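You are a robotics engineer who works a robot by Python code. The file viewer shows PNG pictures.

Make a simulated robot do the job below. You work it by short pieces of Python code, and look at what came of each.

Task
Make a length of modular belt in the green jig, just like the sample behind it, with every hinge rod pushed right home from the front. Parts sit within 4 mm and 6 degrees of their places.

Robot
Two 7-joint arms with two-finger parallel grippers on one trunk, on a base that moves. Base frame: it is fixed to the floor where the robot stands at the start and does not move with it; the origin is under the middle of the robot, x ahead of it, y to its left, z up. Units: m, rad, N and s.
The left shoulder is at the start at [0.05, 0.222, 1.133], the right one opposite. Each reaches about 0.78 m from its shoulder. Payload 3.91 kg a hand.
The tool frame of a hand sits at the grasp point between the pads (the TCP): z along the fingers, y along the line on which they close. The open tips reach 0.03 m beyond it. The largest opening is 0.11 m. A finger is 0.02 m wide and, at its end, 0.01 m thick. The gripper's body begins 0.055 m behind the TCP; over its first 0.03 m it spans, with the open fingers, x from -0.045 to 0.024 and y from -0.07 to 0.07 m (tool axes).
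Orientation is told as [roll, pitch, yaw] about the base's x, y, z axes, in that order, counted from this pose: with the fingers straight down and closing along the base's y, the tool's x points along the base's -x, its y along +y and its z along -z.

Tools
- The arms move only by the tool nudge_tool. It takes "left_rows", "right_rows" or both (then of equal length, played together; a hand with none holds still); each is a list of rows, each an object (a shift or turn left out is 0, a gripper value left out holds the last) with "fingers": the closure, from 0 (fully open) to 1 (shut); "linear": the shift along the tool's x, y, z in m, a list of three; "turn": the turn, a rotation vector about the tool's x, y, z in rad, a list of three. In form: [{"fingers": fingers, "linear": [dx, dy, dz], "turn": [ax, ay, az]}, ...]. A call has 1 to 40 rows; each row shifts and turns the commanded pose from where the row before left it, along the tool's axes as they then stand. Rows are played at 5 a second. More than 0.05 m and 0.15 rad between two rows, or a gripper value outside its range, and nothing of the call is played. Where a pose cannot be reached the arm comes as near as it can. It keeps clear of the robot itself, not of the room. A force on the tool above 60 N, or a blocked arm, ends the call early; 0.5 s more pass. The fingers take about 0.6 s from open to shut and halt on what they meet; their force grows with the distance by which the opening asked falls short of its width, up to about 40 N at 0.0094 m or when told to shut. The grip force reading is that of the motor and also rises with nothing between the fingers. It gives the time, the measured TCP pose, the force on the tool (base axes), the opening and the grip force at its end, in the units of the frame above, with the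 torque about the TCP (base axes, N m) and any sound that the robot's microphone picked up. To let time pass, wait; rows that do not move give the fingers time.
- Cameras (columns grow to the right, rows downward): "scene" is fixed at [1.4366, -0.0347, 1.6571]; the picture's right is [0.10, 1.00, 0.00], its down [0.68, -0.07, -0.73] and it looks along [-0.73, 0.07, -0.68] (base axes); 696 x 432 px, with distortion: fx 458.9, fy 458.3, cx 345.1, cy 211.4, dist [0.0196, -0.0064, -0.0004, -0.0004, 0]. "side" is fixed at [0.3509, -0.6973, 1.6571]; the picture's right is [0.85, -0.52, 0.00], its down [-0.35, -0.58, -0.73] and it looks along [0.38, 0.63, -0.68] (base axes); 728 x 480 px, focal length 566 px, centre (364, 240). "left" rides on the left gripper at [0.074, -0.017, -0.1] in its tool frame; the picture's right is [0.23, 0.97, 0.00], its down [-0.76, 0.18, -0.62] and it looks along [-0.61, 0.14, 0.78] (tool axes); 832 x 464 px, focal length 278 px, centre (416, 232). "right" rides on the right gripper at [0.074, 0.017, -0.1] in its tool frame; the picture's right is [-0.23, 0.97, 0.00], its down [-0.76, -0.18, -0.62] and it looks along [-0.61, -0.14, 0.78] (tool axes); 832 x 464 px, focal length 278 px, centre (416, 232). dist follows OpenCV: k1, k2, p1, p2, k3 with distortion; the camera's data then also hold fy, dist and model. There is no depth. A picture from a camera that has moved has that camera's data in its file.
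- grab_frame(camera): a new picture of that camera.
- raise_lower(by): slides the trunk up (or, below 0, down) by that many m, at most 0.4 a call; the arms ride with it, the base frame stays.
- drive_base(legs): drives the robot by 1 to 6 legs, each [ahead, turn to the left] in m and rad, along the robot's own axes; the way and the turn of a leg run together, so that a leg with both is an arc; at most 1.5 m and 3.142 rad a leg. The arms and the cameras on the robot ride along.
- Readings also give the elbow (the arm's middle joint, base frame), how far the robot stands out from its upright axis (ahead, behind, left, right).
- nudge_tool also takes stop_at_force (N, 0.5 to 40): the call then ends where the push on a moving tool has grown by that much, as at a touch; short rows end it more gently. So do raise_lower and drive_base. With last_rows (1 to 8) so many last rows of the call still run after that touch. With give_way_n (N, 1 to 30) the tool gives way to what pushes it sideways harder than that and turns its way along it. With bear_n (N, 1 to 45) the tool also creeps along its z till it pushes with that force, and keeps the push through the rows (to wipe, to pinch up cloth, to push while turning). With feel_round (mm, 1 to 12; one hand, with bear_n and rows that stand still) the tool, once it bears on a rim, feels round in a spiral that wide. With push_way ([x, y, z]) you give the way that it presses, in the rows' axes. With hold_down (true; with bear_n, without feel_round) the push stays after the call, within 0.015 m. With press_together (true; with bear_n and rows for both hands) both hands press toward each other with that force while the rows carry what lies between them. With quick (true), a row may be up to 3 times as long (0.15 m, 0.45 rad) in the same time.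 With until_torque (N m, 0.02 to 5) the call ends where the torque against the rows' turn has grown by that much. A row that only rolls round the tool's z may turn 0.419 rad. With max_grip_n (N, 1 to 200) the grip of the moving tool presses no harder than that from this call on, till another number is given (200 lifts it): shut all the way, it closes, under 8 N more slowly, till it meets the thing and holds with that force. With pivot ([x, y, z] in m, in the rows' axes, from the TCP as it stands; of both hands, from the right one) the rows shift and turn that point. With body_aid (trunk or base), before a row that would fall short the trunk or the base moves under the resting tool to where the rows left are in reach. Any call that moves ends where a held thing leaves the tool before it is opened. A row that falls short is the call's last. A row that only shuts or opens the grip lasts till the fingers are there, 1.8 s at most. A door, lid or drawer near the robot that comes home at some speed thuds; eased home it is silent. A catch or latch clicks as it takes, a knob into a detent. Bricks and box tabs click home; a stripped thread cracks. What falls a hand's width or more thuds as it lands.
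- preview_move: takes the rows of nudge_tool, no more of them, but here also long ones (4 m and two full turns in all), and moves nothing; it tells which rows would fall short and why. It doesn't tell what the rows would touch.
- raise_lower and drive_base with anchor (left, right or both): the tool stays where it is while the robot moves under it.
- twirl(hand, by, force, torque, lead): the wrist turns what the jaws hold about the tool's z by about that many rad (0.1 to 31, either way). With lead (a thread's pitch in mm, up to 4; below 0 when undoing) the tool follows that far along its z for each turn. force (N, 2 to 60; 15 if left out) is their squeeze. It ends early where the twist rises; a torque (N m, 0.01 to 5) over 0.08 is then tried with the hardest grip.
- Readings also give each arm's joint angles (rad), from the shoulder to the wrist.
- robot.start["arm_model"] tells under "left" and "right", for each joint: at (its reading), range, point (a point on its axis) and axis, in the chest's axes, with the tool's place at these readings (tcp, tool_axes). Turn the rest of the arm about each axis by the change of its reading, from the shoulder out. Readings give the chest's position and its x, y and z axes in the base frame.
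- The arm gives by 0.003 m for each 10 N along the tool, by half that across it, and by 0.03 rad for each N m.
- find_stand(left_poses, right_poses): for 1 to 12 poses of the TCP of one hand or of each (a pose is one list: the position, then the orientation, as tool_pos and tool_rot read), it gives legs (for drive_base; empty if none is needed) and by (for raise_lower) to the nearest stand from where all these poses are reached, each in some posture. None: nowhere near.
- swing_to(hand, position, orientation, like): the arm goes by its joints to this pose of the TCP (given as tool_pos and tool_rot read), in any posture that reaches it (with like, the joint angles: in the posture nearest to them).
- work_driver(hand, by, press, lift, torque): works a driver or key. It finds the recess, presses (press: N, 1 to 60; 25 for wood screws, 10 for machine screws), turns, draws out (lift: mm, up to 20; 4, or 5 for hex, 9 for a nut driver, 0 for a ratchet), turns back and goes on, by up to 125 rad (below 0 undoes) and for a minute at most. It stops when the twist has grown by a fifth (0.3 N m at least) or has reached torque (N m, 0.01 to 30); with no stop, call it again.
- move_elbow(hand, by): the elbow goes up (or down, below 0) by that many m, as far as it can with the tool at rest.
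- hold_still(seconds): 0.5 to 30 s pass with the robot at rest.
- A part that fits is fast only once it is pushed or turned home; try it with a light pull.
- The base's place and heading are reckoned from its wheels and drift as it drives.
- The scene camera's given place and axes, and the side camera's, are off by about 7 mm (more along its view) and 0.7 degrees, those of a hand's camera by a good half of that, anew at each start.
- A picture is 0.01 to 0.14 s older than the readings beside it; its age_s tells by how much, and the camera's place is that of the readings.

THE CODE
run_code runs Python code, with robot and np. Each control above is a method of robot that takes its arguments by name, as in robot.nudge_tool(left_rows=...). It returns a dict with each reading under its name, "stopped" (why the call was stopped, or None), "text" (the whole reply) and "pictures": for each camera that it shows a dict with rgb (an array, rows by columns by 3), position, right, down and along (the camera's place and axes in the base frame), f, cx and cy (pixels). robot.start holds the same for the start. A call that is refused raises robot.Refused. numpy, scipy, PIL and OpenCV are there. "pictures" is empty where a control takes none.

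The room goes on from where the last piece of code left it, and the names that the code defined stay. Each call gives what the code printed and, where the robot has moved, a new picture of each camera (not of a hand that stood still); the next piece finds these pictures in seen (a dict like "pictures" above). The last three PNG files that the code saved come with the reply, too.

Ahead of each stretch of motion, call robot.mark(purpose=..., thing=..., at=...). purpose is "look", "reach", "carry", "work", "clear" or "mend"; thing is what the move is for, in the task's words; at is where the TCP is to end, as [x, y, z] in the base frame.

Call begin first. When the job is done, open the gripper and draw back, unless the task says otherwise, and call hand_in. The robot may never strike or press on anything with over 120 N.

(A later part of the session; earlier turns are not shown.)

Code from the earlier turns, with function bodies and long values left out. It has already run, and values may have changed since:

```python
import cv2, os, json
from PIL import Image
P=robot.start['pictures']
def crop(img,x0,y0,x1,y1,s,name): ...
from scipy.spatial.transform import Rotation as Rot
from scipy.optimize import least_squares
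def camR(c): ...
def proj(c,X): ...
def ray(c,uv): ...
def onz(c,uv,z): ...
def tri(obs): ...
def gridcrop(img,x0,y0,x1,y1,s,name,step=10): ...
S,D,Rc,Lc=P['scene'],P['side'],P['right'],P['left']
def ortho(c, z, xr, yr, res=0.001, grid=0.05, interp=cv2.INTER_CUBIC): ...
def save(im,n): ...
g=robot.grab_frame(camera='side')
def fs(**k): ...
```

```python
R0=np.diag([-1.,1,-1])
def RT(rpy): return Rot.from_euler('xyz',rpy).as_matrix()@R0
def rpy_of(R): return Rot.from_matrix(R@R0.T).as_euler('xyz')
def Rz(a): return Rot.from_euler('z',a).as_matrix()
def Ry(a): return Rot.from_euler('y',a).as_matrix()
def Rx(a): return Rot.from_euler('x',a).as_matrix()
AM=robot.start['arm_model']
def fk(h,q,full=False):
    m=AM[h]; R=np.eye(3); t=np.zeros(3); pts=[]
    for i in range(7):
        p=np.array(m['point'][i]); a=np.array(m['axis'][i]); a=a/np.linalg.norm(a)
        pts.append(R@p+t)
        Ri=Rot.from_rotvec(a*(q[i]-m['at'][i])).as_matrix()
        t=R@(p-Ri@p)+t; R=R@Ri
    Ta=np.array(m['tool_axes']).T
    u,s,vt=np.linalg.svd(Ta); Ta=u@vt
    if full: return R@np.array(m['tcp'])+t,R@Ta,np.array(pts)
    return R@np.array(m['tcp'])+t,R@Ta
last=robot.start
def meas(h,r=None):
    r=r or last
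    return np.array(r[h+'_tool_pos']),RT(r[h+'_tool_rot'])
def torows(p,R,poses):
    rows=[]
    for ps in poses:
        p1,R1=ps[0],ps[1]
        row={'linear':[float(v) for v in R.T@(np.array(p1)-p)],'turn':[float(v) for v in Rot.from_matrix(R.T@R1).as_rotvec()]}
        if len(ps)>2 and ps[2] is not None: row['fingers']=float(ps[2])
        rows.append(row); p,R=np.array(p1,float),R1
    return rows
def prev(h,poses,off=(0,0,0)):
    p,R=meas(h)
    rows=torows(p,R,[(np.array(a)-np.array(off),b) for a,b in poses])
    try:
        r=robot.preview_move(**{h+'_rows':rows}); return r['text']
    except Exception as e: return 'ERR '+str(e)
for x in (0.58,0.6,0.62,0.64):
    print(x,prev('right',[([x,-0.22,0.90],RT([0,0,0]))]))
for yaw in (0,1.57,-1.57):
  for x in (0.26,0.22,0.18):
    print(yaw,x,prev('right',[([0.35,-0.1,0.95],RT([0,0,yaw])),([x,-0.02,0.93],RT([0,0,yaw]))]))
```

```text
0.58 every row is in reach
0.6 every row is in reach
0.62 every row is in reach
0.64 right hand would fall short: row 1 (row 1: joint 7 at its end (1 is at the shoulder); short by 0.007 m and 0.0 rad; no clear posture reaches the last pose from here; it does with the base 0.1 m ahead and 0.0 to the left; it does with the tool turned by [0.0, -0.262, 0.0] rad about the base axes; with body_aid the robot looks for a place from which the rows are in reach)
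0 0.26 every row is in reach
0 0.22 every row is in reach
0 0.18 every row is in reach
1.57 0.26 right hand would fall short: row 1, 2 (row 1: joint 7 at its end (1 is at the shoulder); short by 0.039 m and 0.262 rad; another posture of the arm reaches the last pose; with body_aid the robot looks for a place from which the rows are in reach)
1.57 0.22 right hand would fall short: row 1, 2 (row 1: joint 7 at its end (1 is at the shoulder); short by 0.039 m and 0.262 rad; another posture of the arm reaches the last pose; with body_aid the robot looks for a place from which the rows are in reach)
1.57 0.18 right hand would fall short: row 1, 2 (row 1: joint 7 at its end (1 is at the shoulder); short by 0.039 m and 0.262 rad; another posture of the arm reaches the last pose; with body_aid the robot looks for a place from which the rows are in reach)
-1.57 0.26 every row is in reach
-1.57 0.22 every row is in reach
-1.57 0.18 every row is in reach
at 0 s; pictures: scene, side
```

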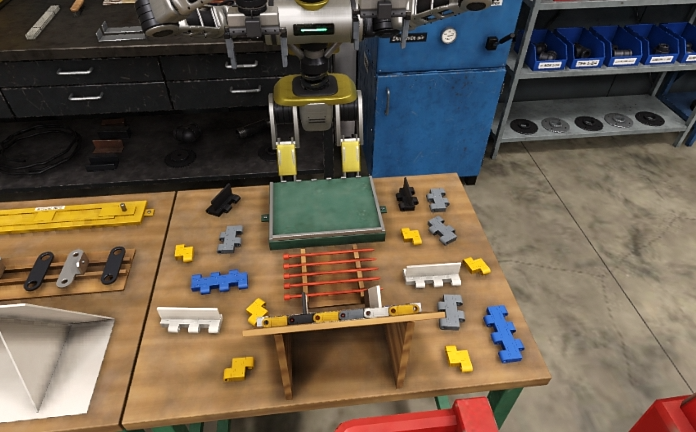

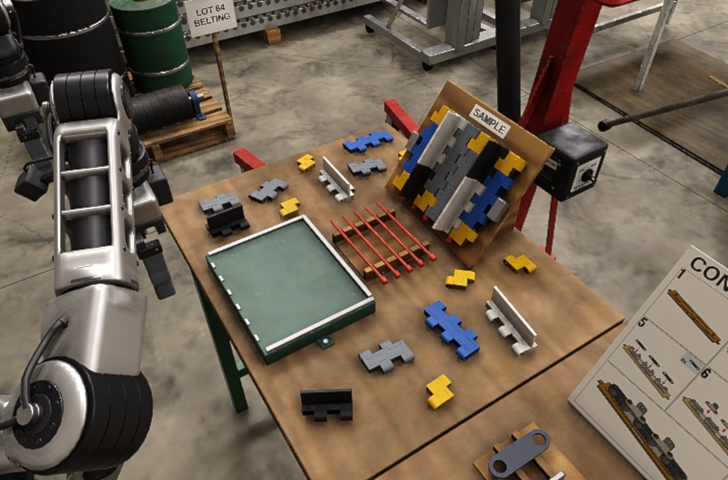

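```python
def ik(h,p,R,q0,base=(0,0,0),cz=1.133,w=0.02):
    lo,hi=np.array(AM[h]['range']).T
    B=Rz(base[2]); pc=B.T@(np.array(p)-np.array([base[0],base[1],cz])); Rc_=B.T@R
    q=np.clip(np.array(q0,float),lo+1e-3,hi-1e-3)
    def f(x):
        a,b=fk(h,x)
        return np.r_[(a-pc)*10,Rot.from_matrix(b@Rc_.T).as_rotvec()*2,w*(x-q)]
    s=least_squares(f,q,bounds=(lo,hi),max_nfev=60)
    a,b,pts=fk(h,s.x,True)
    return s.x,np.linalg.norm(a-pc),np.linalg.norm(Rot.from_matrix(b@Rc_.T).as_rotvec()),B@pts[3]+np.array([base[0],base[1],cz])
def ikpath(h,poses,q0,base=(0,0,0),cz=1.133,n=5):
    q=np.array(q0); B=Rz(base[2]); a,b=fk(h,q); p=B@a+np.array([base[0],base[1],cz]); R=B@b
    for (p1,R1) in poses:
        rv=Rot.from_matrix(R1@R.T).as_rotvec()
        for t in np.linspace(0,1,n+1)[1:]:
            q,e,er,el=ik(h,p+(np.array(p1)-p)*t,Rot.from_rotvec(rv*t).as_matrix()@R,q,base,cz)
        p,R=np.array(p1),R1
        print(h,np.round(p1,3),np.round(rpy_of(R1),2),'q',np.round(q,2),'err %.4f %.3f'%(e,er),'elb',np.round(el,2))
    return q
qL=np.array(AM['left']['at']);qR=np.array(AM['right']['at'])
for h,q,s in (('left',qL,1),('right',qR,-1)):
    ikpath(h,[([0.35,0.05*s,0.93],RT([0,0,0])),([0.35,0.05*s,0.93],RT([0,0,-1.57*s])),([0.2,0.05*s,0.93],RT([0,0,-1.57*s])),([0.2,0.05*s,0.93],RT([0,0,0])),([0.35,0.05*s,0.93],RT([0,0,1.57*s])),([0.55,0.25*s,0.90],RT([0,0,0])),([0.72,0.21*s,0.90],RT([0,-0.6,0]))],q)
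```

```text
left [0.35 0.05 0.93] [0. 0. 0.] q [ 1.72  0.45 -1.77  2.02  1.63 -1.39  1.55] err 0.0000 0.000 elb [0.32 0.33 1.17]
left [0.35 0.05 0.93] [ 0.    0.   -1.57] q [ 1.69  0.45 -1.74  2.02  1.62 -1.42 -0.02] err 0.0000 0.000 elb [0.32 0.33 1.16]
left [0.2  0.05 0.93] [ 0.    0.   -1.57] q [ 1.7   0.33 -1.73  2.48  1.56 -1.4   0.57] err 0.0000 0.000 elb [0.34 0.3  1.17]
left [0.2  0.05 0.93] [0. 0. 0.] q [ 1.7   0.33 -1.72  2.48  1.56 -1.41  2.14] err 0.0000 0.000 elb [0.34 0.3  1.17]
left [0.35 0.05 0.93] [0.   0.   1.57] q [ 2.16  0.25 -2.24  2.02  1.97 -0.93  3.  ] err 0.0001 0.001 elb [0.3  0.28 1.29]
left [0.55 0.25 0.9 ] [0. 0. 0.] q [ 1.81  0.57 -2.16  1.22  1.94 -1.22  0.52] err 0.0000 0.000 elb [0.3  0.37 1.18]
left [0.72 0.21 0.9 ] [ 0.  -0.6  0. ] q [ 1.6   0.25 -2.12  0.65  1.76 -0.72  0.47] err 0.0000 0.000 elb [0.34 0.28 1.13]
right [ 0.35 -0.05  0.93] [0. 0. 0.] q [ 1.57  0.46 -1.61  2.02 -1.59  1.54 -1.59] err 0.0000 0.000 elb [ 0.33 -0.34  1.13]
right [ 0.35 -0.05  0.93] [0.   0.   1.57] q [ 1.73  0.43 -1.78  2.08 -1.57  1.4  -3.  ] err 0.0103 0.091 elb [ 0.33 -0.33  1.17]
right [ 0.2  -0.05  0.93] [0.   0.   1.57] q [ 1.66  0.34 -1.7   2.48 -1.59  1.44 -2.57] err 0.0000 0.000 elb [ 0.34 -0.3   1.16]
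right [ 0.2  -0.05  0.93] [0. 0. 0.] q [ 1.65  0.34 -1.69  2.48 -1.6   1.46 -1.  ] err 0.0000 0.000 elb [ 0.34 -0.3   1.15]
right [ 0.35 -0.05  0.93] [ 0.    0.   -1.57] q [ 1.64  0.46 -1.69  2.02 -1.55  1.46 -0.02] err 0.0000 0.000 elb [ 0.33 -0.34  1.15]
right [ 0.55 -0.25  0.9 ] [0. 0. 0.] q [ 1.56  0.65 -1.71  1.22 -1.53  1.44 -2.57] err 0.0000 0.000 elb [ 0.3  -0.39  1.13]
right [ 0.72 -0.21  0.9 ] [ 0.  -0.6  0. ] q [ 1.47  0.29 -1.69  0.65 -1.77  0.86 -2.67] err 0.0000 0.000 elb [ 0.34 -0.29  1.1 ]
at 0 s; pictures: none, as the robot has not moved
```

```python
shots=[]
def keep(r,cams=('left','right'),tag=''):
    global last
    if r is not None and 'left_tool_pos' in r: last=r
    out={}
    for c in cams:
        g=robot.grab_frame(camera=c)['pictures'][c]
        g=dict(g); g['name']=c; g['tag']=tag; g['stand']=stand; g['r']={k:v for k,v in last.items() if k not in('pictures','arm_model')}
        shots.append(g); out[c]=len(shots)-1
    return out
stand=0
for k in ('scene','side','left','right'):
    g=dict(P[k]); g['name']=k; g['tag']='start'; g['stand']=0; g['r']={kk:v for kk,v in robot.start.items() if kk not in('pictures','arm_model')}; shots.append(g)
robot.mark(purpose='reach',thing='belt modules on the bench',at=[0.578,-0.14,1.183])
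r=robot.drive_base(legs=[[0.2,0.0]])
print(r['text']); stand=1
print(keep(r,tag='drive0.2'))
```

```text
time_s: 1.9
left_tool_pos: [0.4996, 0.1617, 1.1847]
left_tool_rot: [-0.002, 0.0, -0.002]
left_wrist_force: [0.9, -0.8, -0.7]
left_ft_torque: [-0.01, 0.0, 0.0]
left_opening: 0.1102
left_grasp_force: 0.0
left_joint angles: [2.197, 0.796, -1.401, 1.988, 2.258, -1.911, 1.358]
left_elbow: [0.4322, 0.421, 1.2658]
right_tool_pos: [0.5764, -0.1424, 1.1826]
right_tool_rot: [0.001, -0.001, -0.003]
right_wrist_force: [-0.3, 0.4, -0.2]
right_ft_torque: [0.02, 0.0, 0.0]
right_opening: 0.1099
right_grasp_force: 0.0
right_joint angles: [1.997, 0.616, -1.297, 1.709, -1.114, 2.011, -1.895]
right_elbow: [0.4766, -0.3803, 1.2431]
trunk travel left (down, up): [-0.375, 0.107]
robot x, y, heading: [0.1992, 0.0011, -0.001]
stands out: [0.423, 0.293, 0.484, 0.446]
chest position: [0.1987, 0.0012, 1.134]
chest axes: [[1.0, -0.0042, -0.0002], [0.0042, 1.0, 0.0], [0.0002, 0.0, 1.0]]
{'left': 4, 'right': 5}
at 2 s; pictures: scene, right, left, side
```

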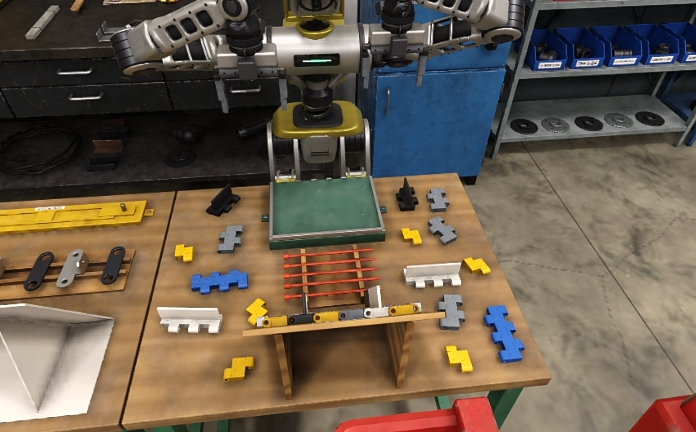

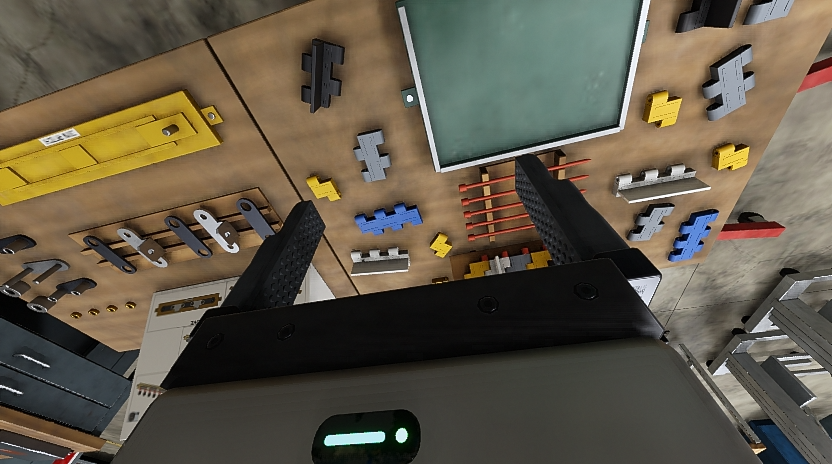

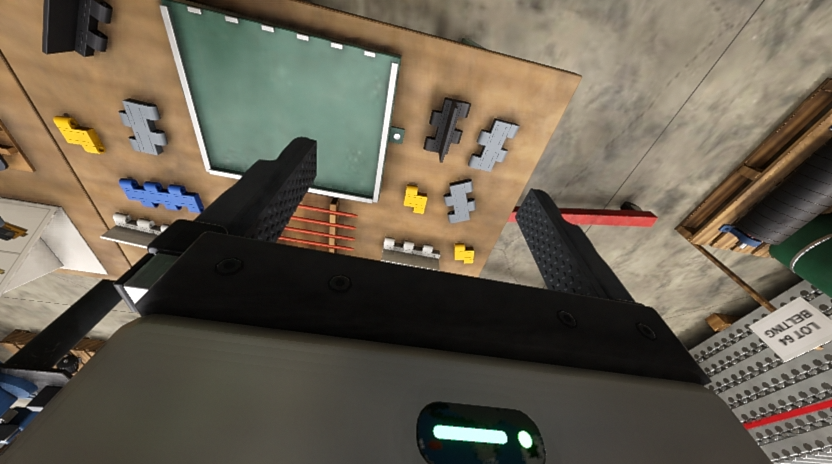

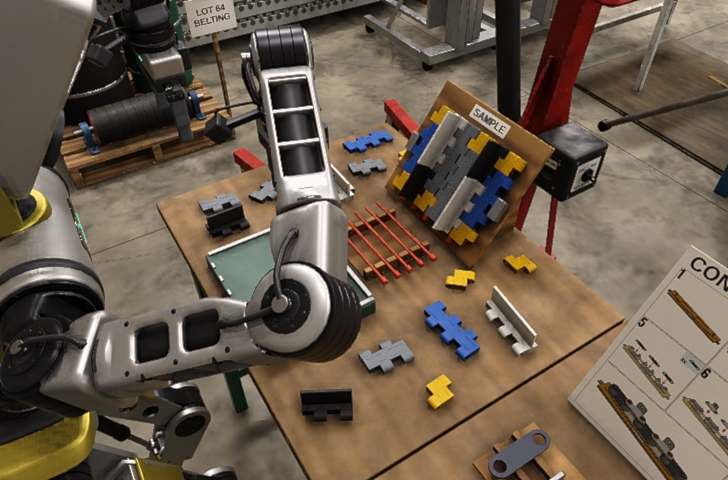

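```python
save(ortho(shots[4],0.88,(0.42,1.1),(-0.42,0.42),0.0006),'a.png')
save(ortho(shots[5],0.88,(0.42,1.1),(-0.42,0.42),0.0006),'b.png')
S1=dict(seen['scene']); S1s=dict(S1); S1s['position']=S1['position']-np.array([0.2,0,0])
print('pelvis',tri([(S,(315,99)),(S1s,(319,131))]))
print('knee',tri([(S,(285.5,143)),(S1s,(284.5,177))]))
print('chest',tri([(S,(313.5,30)),(S1s,(317,62))]))
a=cv2.resize(seen['scene']['rgb'][0:200,200:440],None,fx=3,fy=3,interpolation=cv2.INTER_CUBIC)
b=cv2.resize(seen['side']['rgb'][280:480,0:300],None,fx=3,fy=3,interpolation=cv2.INTER_CUBIC)
save(np.hstack([a,b]),'c.png')
```

```text
pelvis (array([0.0178, 0.0011, 0.8695]), [array([ 0.4, -0. ]), array([-0.4,  0.1])])
knee (array([ 0.0221, -0.1177,  0.6996]), [array([-0.5, -0. ]), array([0.6, 0. ])])
chest (array([0.1615, 0.0013, 1.1602]), [array([-0.2,  0. ]), array([ 0.2, -0. ])])
at 2 s; pictures: a.png, b.png, c.png
```

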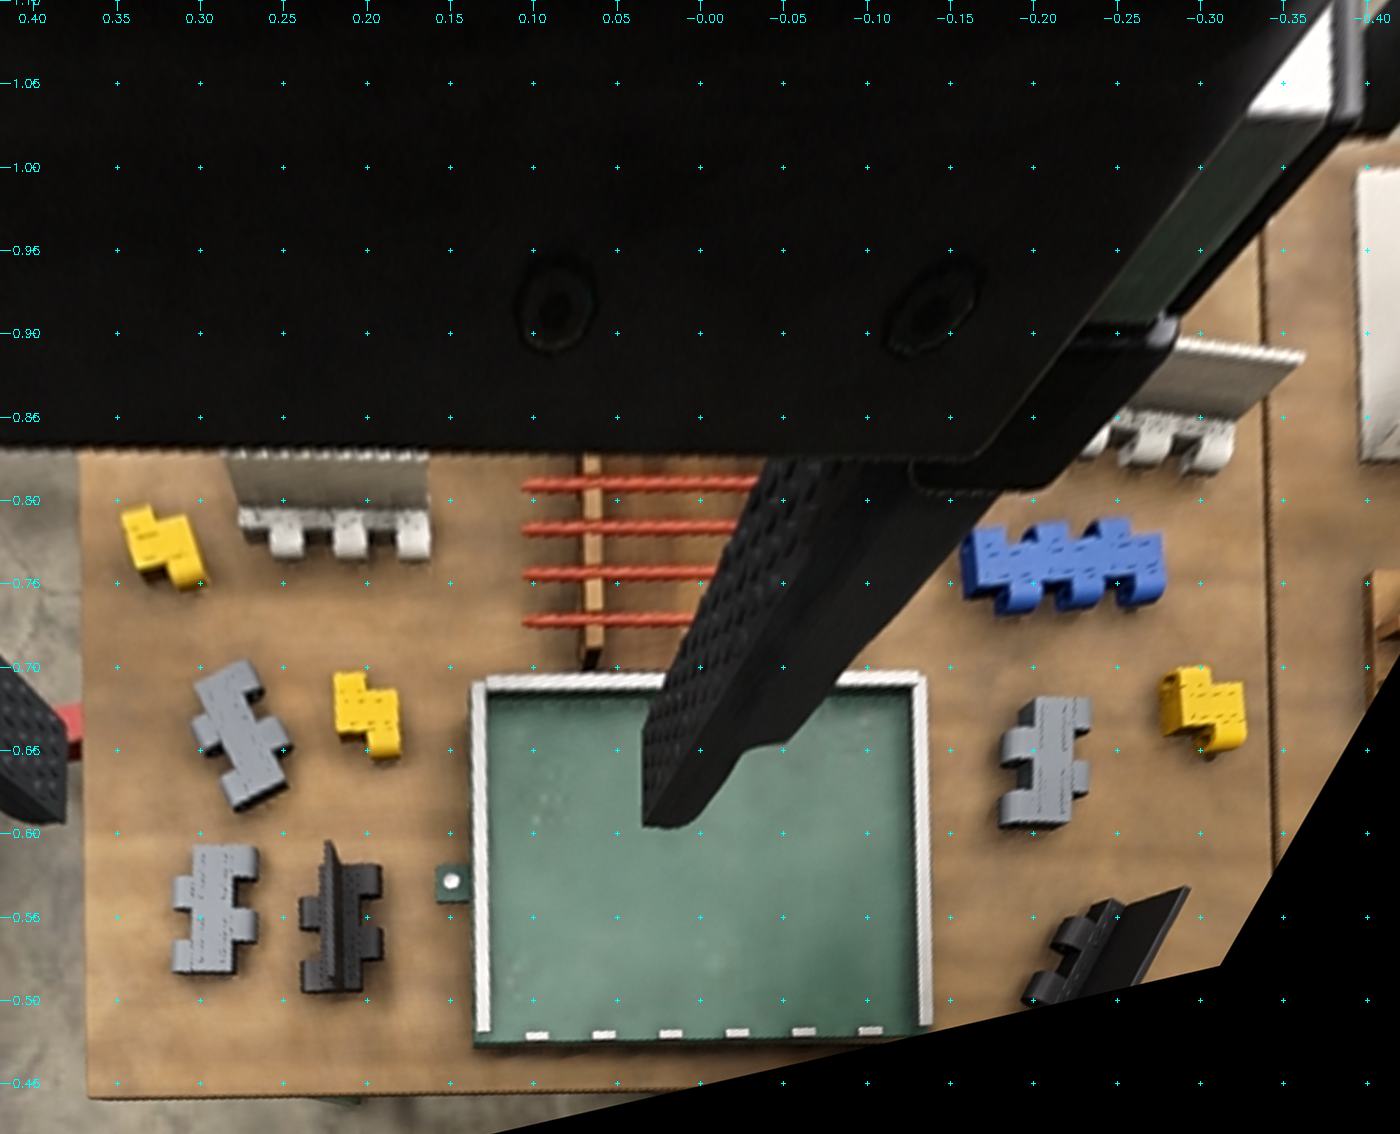

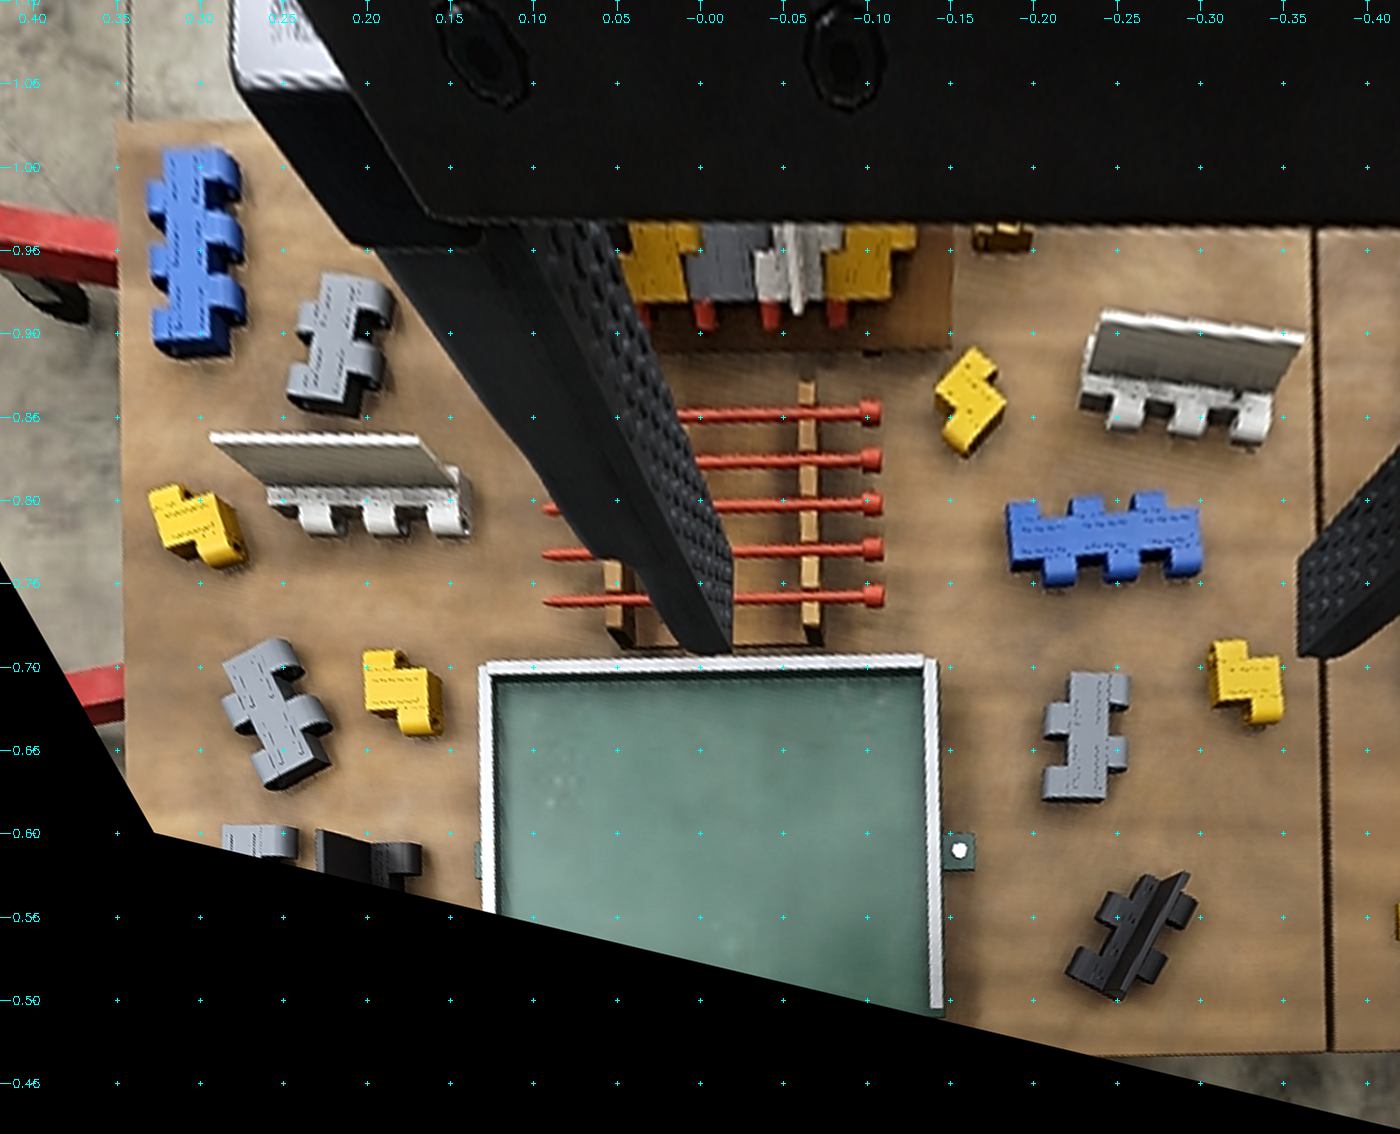

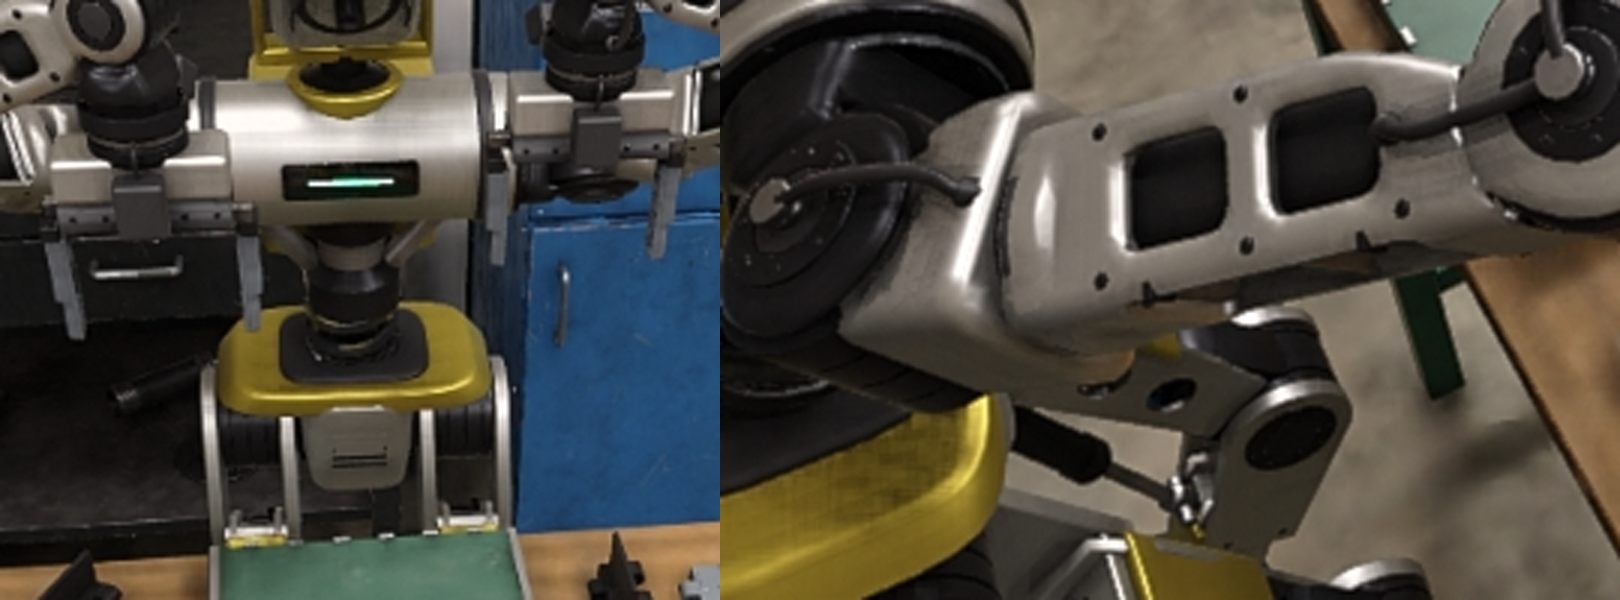

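```python
def o2px(i,cr): return proj(shots[i],[1.1-cr[1]*0.0006,0.42-cr[0]*0.0006,0.88])
PT={'scrR':{0:(954,828),1:(972,833),3:(958,871),5:(959,850)},
'scrL':{0:(464,831),4:(451,881)},
'yR1':{0:(1252,660),1:(1270,656),3:(1241,700),5:(1247,680),4:(1208,705)},
'gR':{0:(1085,722),1:(1103,710),3:(1082,753),5:(1086,735),4:(1047,758)},
'gL1':{0:(225,873),1:(222,862),3:(251,899),4:(214,908)},
'gL2':{0:(252,690),1:(255,678),3:(276,728),5:(273,710),4:(241,732)},
'yL1':{0:(380,666),1:(380,657),3:(400,705),5:(399,690),4:(367,713)},
'yL2':{0:(170,495),1:(165,478),3:(197,538),5:(194,522),4:(162,543)},
'bL':{0:(172,213),1:(165,187),5:(193,245)},
'bR':{0:(1103,510),1:(1120,500),5:(1104,537),4:(1068,563)},
'yR2':{0:(968,370),1:(977,355),5:(970,398)},
'gL3':{0:(317,308),1:(318,289),5:(337,336)},
'yR3':{0:(1011,168),1:(1028,149)},
'head1':{0:(870,606),1:(862,566),3:(873,606),5:(874,596)},
'tip1':{0:(537,610),1:(523,569),5:(544,602),4:(523,621)},
'head5':{0:(867,417),1:(859,375),5:(870,413)},
'tFL':{0:(85,46),1:(86,50),5:(116,121),3:(121,152)},
'tNL':{0:(93,1042),3:(134,1096),4:(88,1099)}}
tS=[(542,1058),(610,1057),(677,1056),(744,1056),(812,1056),(879,1056)]
tD=[(519,997),(587,996),(655,996),(723,995),(792,995),(860,994)]
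t3=[(548,1016),(615,1015),(682,1014),(749,1013),(815,1012),(881,1011)]
t4=[(537,1036),(604,1035),(671,1034),(738,1033),(804,1032),(871,1031)]
for k in range(6): PT[f't{k}']={0:tS[k],1:tD[k],3:t3[k],4:t4[k]}
OB={n:{i:o2px(i,cr) for i,cr in d.items()} for n,d in PT.items()}
OB['scrL'][2]=np.array([377,234.]);OB['tNL'][2]=np.array([90+1276/3-.33,130+204/3-.33])
OB['t0'][2]=np.array([90+790/3-.33,130+187/3-.33]);OB['t5'][2]=np.array([90+408/3-.33,130+116/3-.33])
def adj(c,mount,shot=None):
    # mount: rotvec + shift in camera axes ; shot: rotvec + shift in base axes about camera
    c=dict(c); Rm=camR(c).T
    c['position']=c['position']+Rm@mount[3:6]
    Rm=Rm@Rot.from_rotvec(mount[:3]).as_matrix()
    if shot is not None:
        Rm=Rot.from_rotvec(shot[:3]).as_matrix()@Rm; c['position']=c['position']+shot[3:6]
    c['right'],c['down'],c['along']=Rm.T
    return c
CN=['scene','side','left','right']
names=list(OB)
X0=np.array([tri([(shots[i],uv) for i,uv in OB[n].items()])[0] for n in names])
def unpack(x):
    return x[:24].reshape(4,6),x[24:60].reshape(6,6),x[60:].reshape(-1,3)
def res(x):
    m,s,X=unpack(x); cs=[adj(shots[i],m[CN.index(shots[i]['name'])],s[i]) for i in range(6)]
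    r=[]
    for n,Xi in zip(names,X):
        for i,uv in OB[n].items(): r+=list((proj(cs[i],Xi)-uv)/0.4)
    for k in range(4):
        f=1 if k<2 else 0.6
        r+=list(m[k,:3]/(0.008*f))+list(m[k,3:]/(0.005*f))
    for i in range(6):
        r+=list(s[i,:3]/(1e-5 if i<2 else 0.002))+list(s[i,3:]/(1e-5 if i<2 else 0.001))
    return np.array(r)
sol=least_squares(res,np.r_[np.zeros(60),X0.ravel()],loss='soft_l1',x_scale=0.001)
m,s,X=unpack(sol.x); print(m);print(s);print(np.sqrt((sol.fun**2).mean()))
for n,Xi in zip(names,X): print(n,Xi)
MOUNT={n:m[k].copy() for k,n in enumerate(CN)}; SH={i:s[i].copy() for i in range(6)}; XP=dict(zip(names,X))
```

```text
[[-0.0071  0.0017 -0.0067 -0.002  -0.0016  0.0002]
 [-0.0064 -0.0124  0.0014  0.0001  0.0059  0.011 ]
 [-0.0013 -0.0023 -0.0026 -0.0065  0.0036  0.0008]
 [-0.0027 -0.0025 -0.0006  0.0025 -0.0023 -0.0054]]
[[ 0.     -0.      0.     -0.     -0.      0.    ]
 [-0.      0.      0.      0.      0.     -0.    ]
 [-0.0005  0.0007  0.0001 -0.0006 -0.0002  0.0003]
 [-0.0005 -0.0007 -0.0002 -0.0008 -0.      0.0012]
 [ 0.0001 -0.0012  0.      0.0014 -0.0001 -0.0002]
 [-0.      0.0004 -0.      0.0004  0.0003 -0.0009]]
0.653287106341938
scrR [ 0.5914 -0.1546  0.8588]
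scrL [0.5873 0.1432 0.859 ]
yR1 [ 0.698  -0.3355  0.8621]
gR [ 0.6643 -0.2341  0.8615]
gL1 [0.568  0.2892 0.8657]
gL2 [0.6779 0.2742 0.8645]
yL1 [0.691  0.196  0.8644]
yL2 [0.796  0.3237 0.8649]
bL [0.968  0.3233 0.8657]
bR [ 0.7884 -0.246   0.8628]
yR2 [ 0.8743 -0.1614  0.8644]
gL3 [0.9107 0.2339 0.8654]
yR3 [ 0.9969 -0.1891  0.863 ]
head1 [ 0.7421 -0.1016  0.8766]
tip1 [0.7386 0.0986 0.8769]
head5 [ 0.8543 -0.0994  0.8761]
tFL [1.0618 0.3861 0.8523]
tNL [0.449  0.3753 0.8534]
t0 [0.485  0.0916 0.8867]
t1 [0.4858 0.0518 0.8867]
t2 [0.4864 0.012  0.8866]
t3 [ 0.4871 -0.0278  0.8867]
t4 [ 0.4877 -0.0673  0.8862]
t5 [ 0.4884 -0.1069  0.8864]
at 2 s; pictures: none, as the robot has not moved
```

```python
src = r'''
from scipy.ndimage import map_coordinates
def box_edges(lo,hi,top_only=False):
    x0,y0,z0=lo;x1,y1,z1=hi
    E=[]
    for z in ((z1,) if top_only else (z1,z0)):
        E+=[[(x0,y0,z),(x1,y0,z)],[(x0,y1,z),(x1,y1,z)],[(x0,y0,z),(x0,y1,z)],[(x1,y0,z),(x1,y1,z)]]
    if not top_only:
        for x in (x0,x1):
            for y in (y0,y1): E.append([(x,y,z0),(x,y,z1)])
    return E
def sil_lines(x0,x1,cy,cz,r,cl):
    d=np.array([cl[1]-cy,cl[2]-cz]); D_=np.hypot(*d); a=np.arctan2(d[1],d[0]); b=np.arccos(min(r/D_,1))
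    out=[]
    for s in (1,-1):
        t=a+s*b; y=cy+r*np.cos(t); z=cz+r*np.sin(t)
        out.append(([(x0,y,z),(x1,y,z)],np.cos(t),np.sin(t)))
    return out
def module_geom(n,fl,V,cl):
    T=V['T'][0]; b=V['b'][0]; ge=V['ge'][0]; gk=V['gk'][0]; r=T/2; h=V['hp'][0]; L=n*0.02-ge
    E=[];ok=[];prim=[('b',(-L,-b,0),(L,b,T))]
    for s in (1,-1):
        ks=[]
        for k in range(n):
            a0=-n*0.02+0.04*k+gk; a1=-n*0.02+0.04*k+0.02-gk
            if k==0: a0=-n*0.02+V['gke'][0]
            ks.append((a0,a1))
        for k,(a0,a1) in enumerate(ks):
            nx=ks[k+1][0] if k+1<n else L
            E.append([(s*a1,s*b,T),(s*nx,s*b,T)]);ok.append(True)
            for a in (a0,a1):
                E.append([(s*a,s*b,T),(s*a,s*h,T)]);ok.append(True)
                th=np.linspace(np.pi/2,-np.pi/2,7)
                for t0,t1 in zip(th[:-1],th[1:]):
                    E.append([(s*a,s*(h+r*np.cos(t0)),r+r*np.sin(t0)),(s*a,s*(h+r*np.cos(t1)),r+r*np.sin(t1))]);ok.append(t1>-0.6)
            xa,xb=sorted((s*a0,s*a1))
            for seg,c_,s_ in sil_lines(xa,xb,s*h,r,r,cl):
                E.append(seg);ok.append(c_*s>0 and s_>-0.5)
            prim.append(('b',(xa,min(s*b,s*h),0),(xb,max(s*b,s*h),T)));prim.append(('c',xa,xb,s*h,r,r))
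        E.append([(s*L,-b,T),(s*L,b,T)]);ok.append(True)
        E.append([(s*L,-s*h,0),(s*L,s*b,0)]);ok.append(False)
        E.append([(s*L,s*b,0),(s*L,s*b,T)]);ok.append(True)
    if fl:
        ft=V['ft'][0]/2; fh=V['fh'][0]; FL=n*0.02-V['fe'][0]
        e=box_edges((-FL,-ft,T),(FL,ft,fh)); E+=e; ok+=[True]*4+[False]*4+[True]*4
        prim.append(('b',(-FL,-ft,T),(FL,ft,fh)))
    return np.array(E,float),np.array(ok),prim
def jig_geom(V,cl):
    # origin: middle of the floor's inner area, z=0 on the floor
    w=V['jw'][0];l=V['jl'][0];t=V['jt'][0];h=V['jh'][0];th=V['th'][0];tw=V['tw'][0];tt=V['tt'][0];jf=V['jf'][0];ph=V['ph'][0];pf=V['pf'][0]
    E=[];ok=[];prim=[]
    for s in (1,-1):
        lo=(-jf,min(s*w,s*(w+t)),0);hi=(l+t,max(s*w,s*(w+t)),h)
        e=box_edges(lo,hi,True);E+=e;ok+=[True,True,True,False];prim.append(('b',lo,hi))
        E.append([(-jf,s*w,0),(l,s*w,0)]);ok.append(True)
    lo=(l,-w,0);hi=(l+t,w,h);E+=box_edges(lo,hi,True);ok+=[False,False,True,True];prim.append(('b',lo,hi))
    E.append([(l,-w,0),(l,w,0)]);ok.append(True)
    for k in range(6):
        y=(k-2.5)*0.04; lo=(-l-tt,y-tw/2,0);hi=(-l,y+tw/2,th)
        E+=box_edges(lo,hi,True);ok+=[True]*4;prim.append(('b',lo,hi))
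    prim.append(('b',(-pf,-w-t,-ph),(l+t,w+t,0)))
    E.append([(-pf,-w-t,0),(-pf,w+t,0)]);ok.append(True)
    return np.array(E,float),np.array(ok),prim
def rod_geom(V,cl):
    # origin at the head's shoulder, x toward the tip
    r=V['rr'][0];R=V['hr'][0];hl=V['hl'][0];L=V['rl'][0];tl=V['tl'][0]
    E=[];ok=[]
    for seg,_,_ in sil_lines(0.003,L-tl,0,0,r,cl): E.append(seg);ok.append(True)
    for seg,_,_ in sil_lines(-hl,0,0,0,R,cl): E.append(seg);ok.append(True)
    th=np.linspace(0,2*np.pi,13)
    for x in (-hl,0):
        for t0,t1 in zip(th[:-1],th[1:]):
            E.append([(x,R*np.cos(t0),R*np.sin(t0)),(x,R*np.cos(t1),R*np.sin(t1))])
            tm=(t0+t1)/2; side=(cl[1]*np.cos(tm)+cl[2]*np.sin(tm)-R)>0; face=(cl[0]<-hl) if x<0 else (cl[0]>0)
            ok.append(side!=face)
    return np.array(E,float),np.array(ok),[('c',0,L,0,0,r),('c',-hl,0,0,0,R)]
def hits(prim,o,Pts,eps=0.0006):
    # is the way from o to each point blocked
    d=Pts-o; ln=np.linalg.norm(d,axis=1); d=d/ln[:,None]; out=np.zeros(len(Pts),bool); sh=0.00015
    d=np.where(np.abs(d)<1e-9,1e-9,d)
    for p in prim:
        if p[0]=='b':
            a=(np.array(p[1])+sh-o)/d;b=(np.array(p[2])-sh-o)/d
            t0=np.minimum(a,b).max(1);t1=np.maximum(a,b).min(1)
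        else:
            _,x0,x1,cy,cz,r=p; r=r-2.5*sh; oy,oz=o[1]-cy,o[2]-cz
            A=d[:,1]**2+d[:,2]**2;B=oy*d[:,1]+oz*d[:,2];C=oy*oy+oz*oz-r*r;Dd=B*B-A*C
            sq=np.sqrt(np.maximum(Dd,0));a=(x0+sh-o[0])/d[:,0];b=(x1-sh-o[0])/d[:,0]
            t0=np.maximum((-B-sq)/A,np.minimum(a,b));t1=np.where(Dd>0,np.minimum((-B+sq)/A,np.maximum(a,b)),-1)
        out|=(t0<t1)&(t0<ln-eps)&(t1>0)
    return out
def find_edges(img,uv,nrm,rng,thr=6):
    s=np.arange(-rng-1,rng+1.01,0.25); tg=np.stack([-nrm[:,1],nrm[:,0]],1)
    prof=0
    for k in (-0.8,0,0.8):
        Q=uv[:,None,:]+s[None,:,None]*nrm[:,None,:]+k*tg[:,None,:]
        prof=prof+cv2.remap(img,Q[...,0].astype(np.float32),Q[...,1].astype(np.float32),cv2.INTER_CUBIC)/3
    g=np.linalg.norm(prof[:,4:]-prof[:,:-4],axis=2); ss=s[2:-2]
    pk=(g[:,1:-1]>=g[:,:-2])&(g[:,1:-1]>g[:,2:]); sc=np.where(pk,g[:,1:-1]*np.exp(-0.5*(ss[1:-1]/(0.7*rng))**2),0)
    j=sc.argmax(1)+1; i=np.arange(len(uv))
    a,b,c=g[i,j-1],g[i,j],g[i,j+1]; off=ss[j]+0.25*0.5*(a-c)/np.minimum(a-2*b+c,-1e-6)
    good=(sc.max(1)>0)&(b>thr)
    return off,good,b
'''
open('vis1.py','w').write(src); exec(src)
for i in (4,5):
    c=adj(shots[i],MOUNT[shots[i]['name']],SH[i])
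for nm,i in (('a.png',0),('b.png',1)):
    save(ortho(adj(shots[i],MOUNT[shots[i]['name']],SH[i]),0.864,(0.42,1.1),(-0.42,0.42),0.0006),nm)
save(ortho(adj(shots[5],MOUNT['right'],SH[5]),0.864,(0.42,1.1),(-0.42,0.42),0.0006),'c.png')
```

```text
at 2 s; pictures: a.png, b.png, c.png
```

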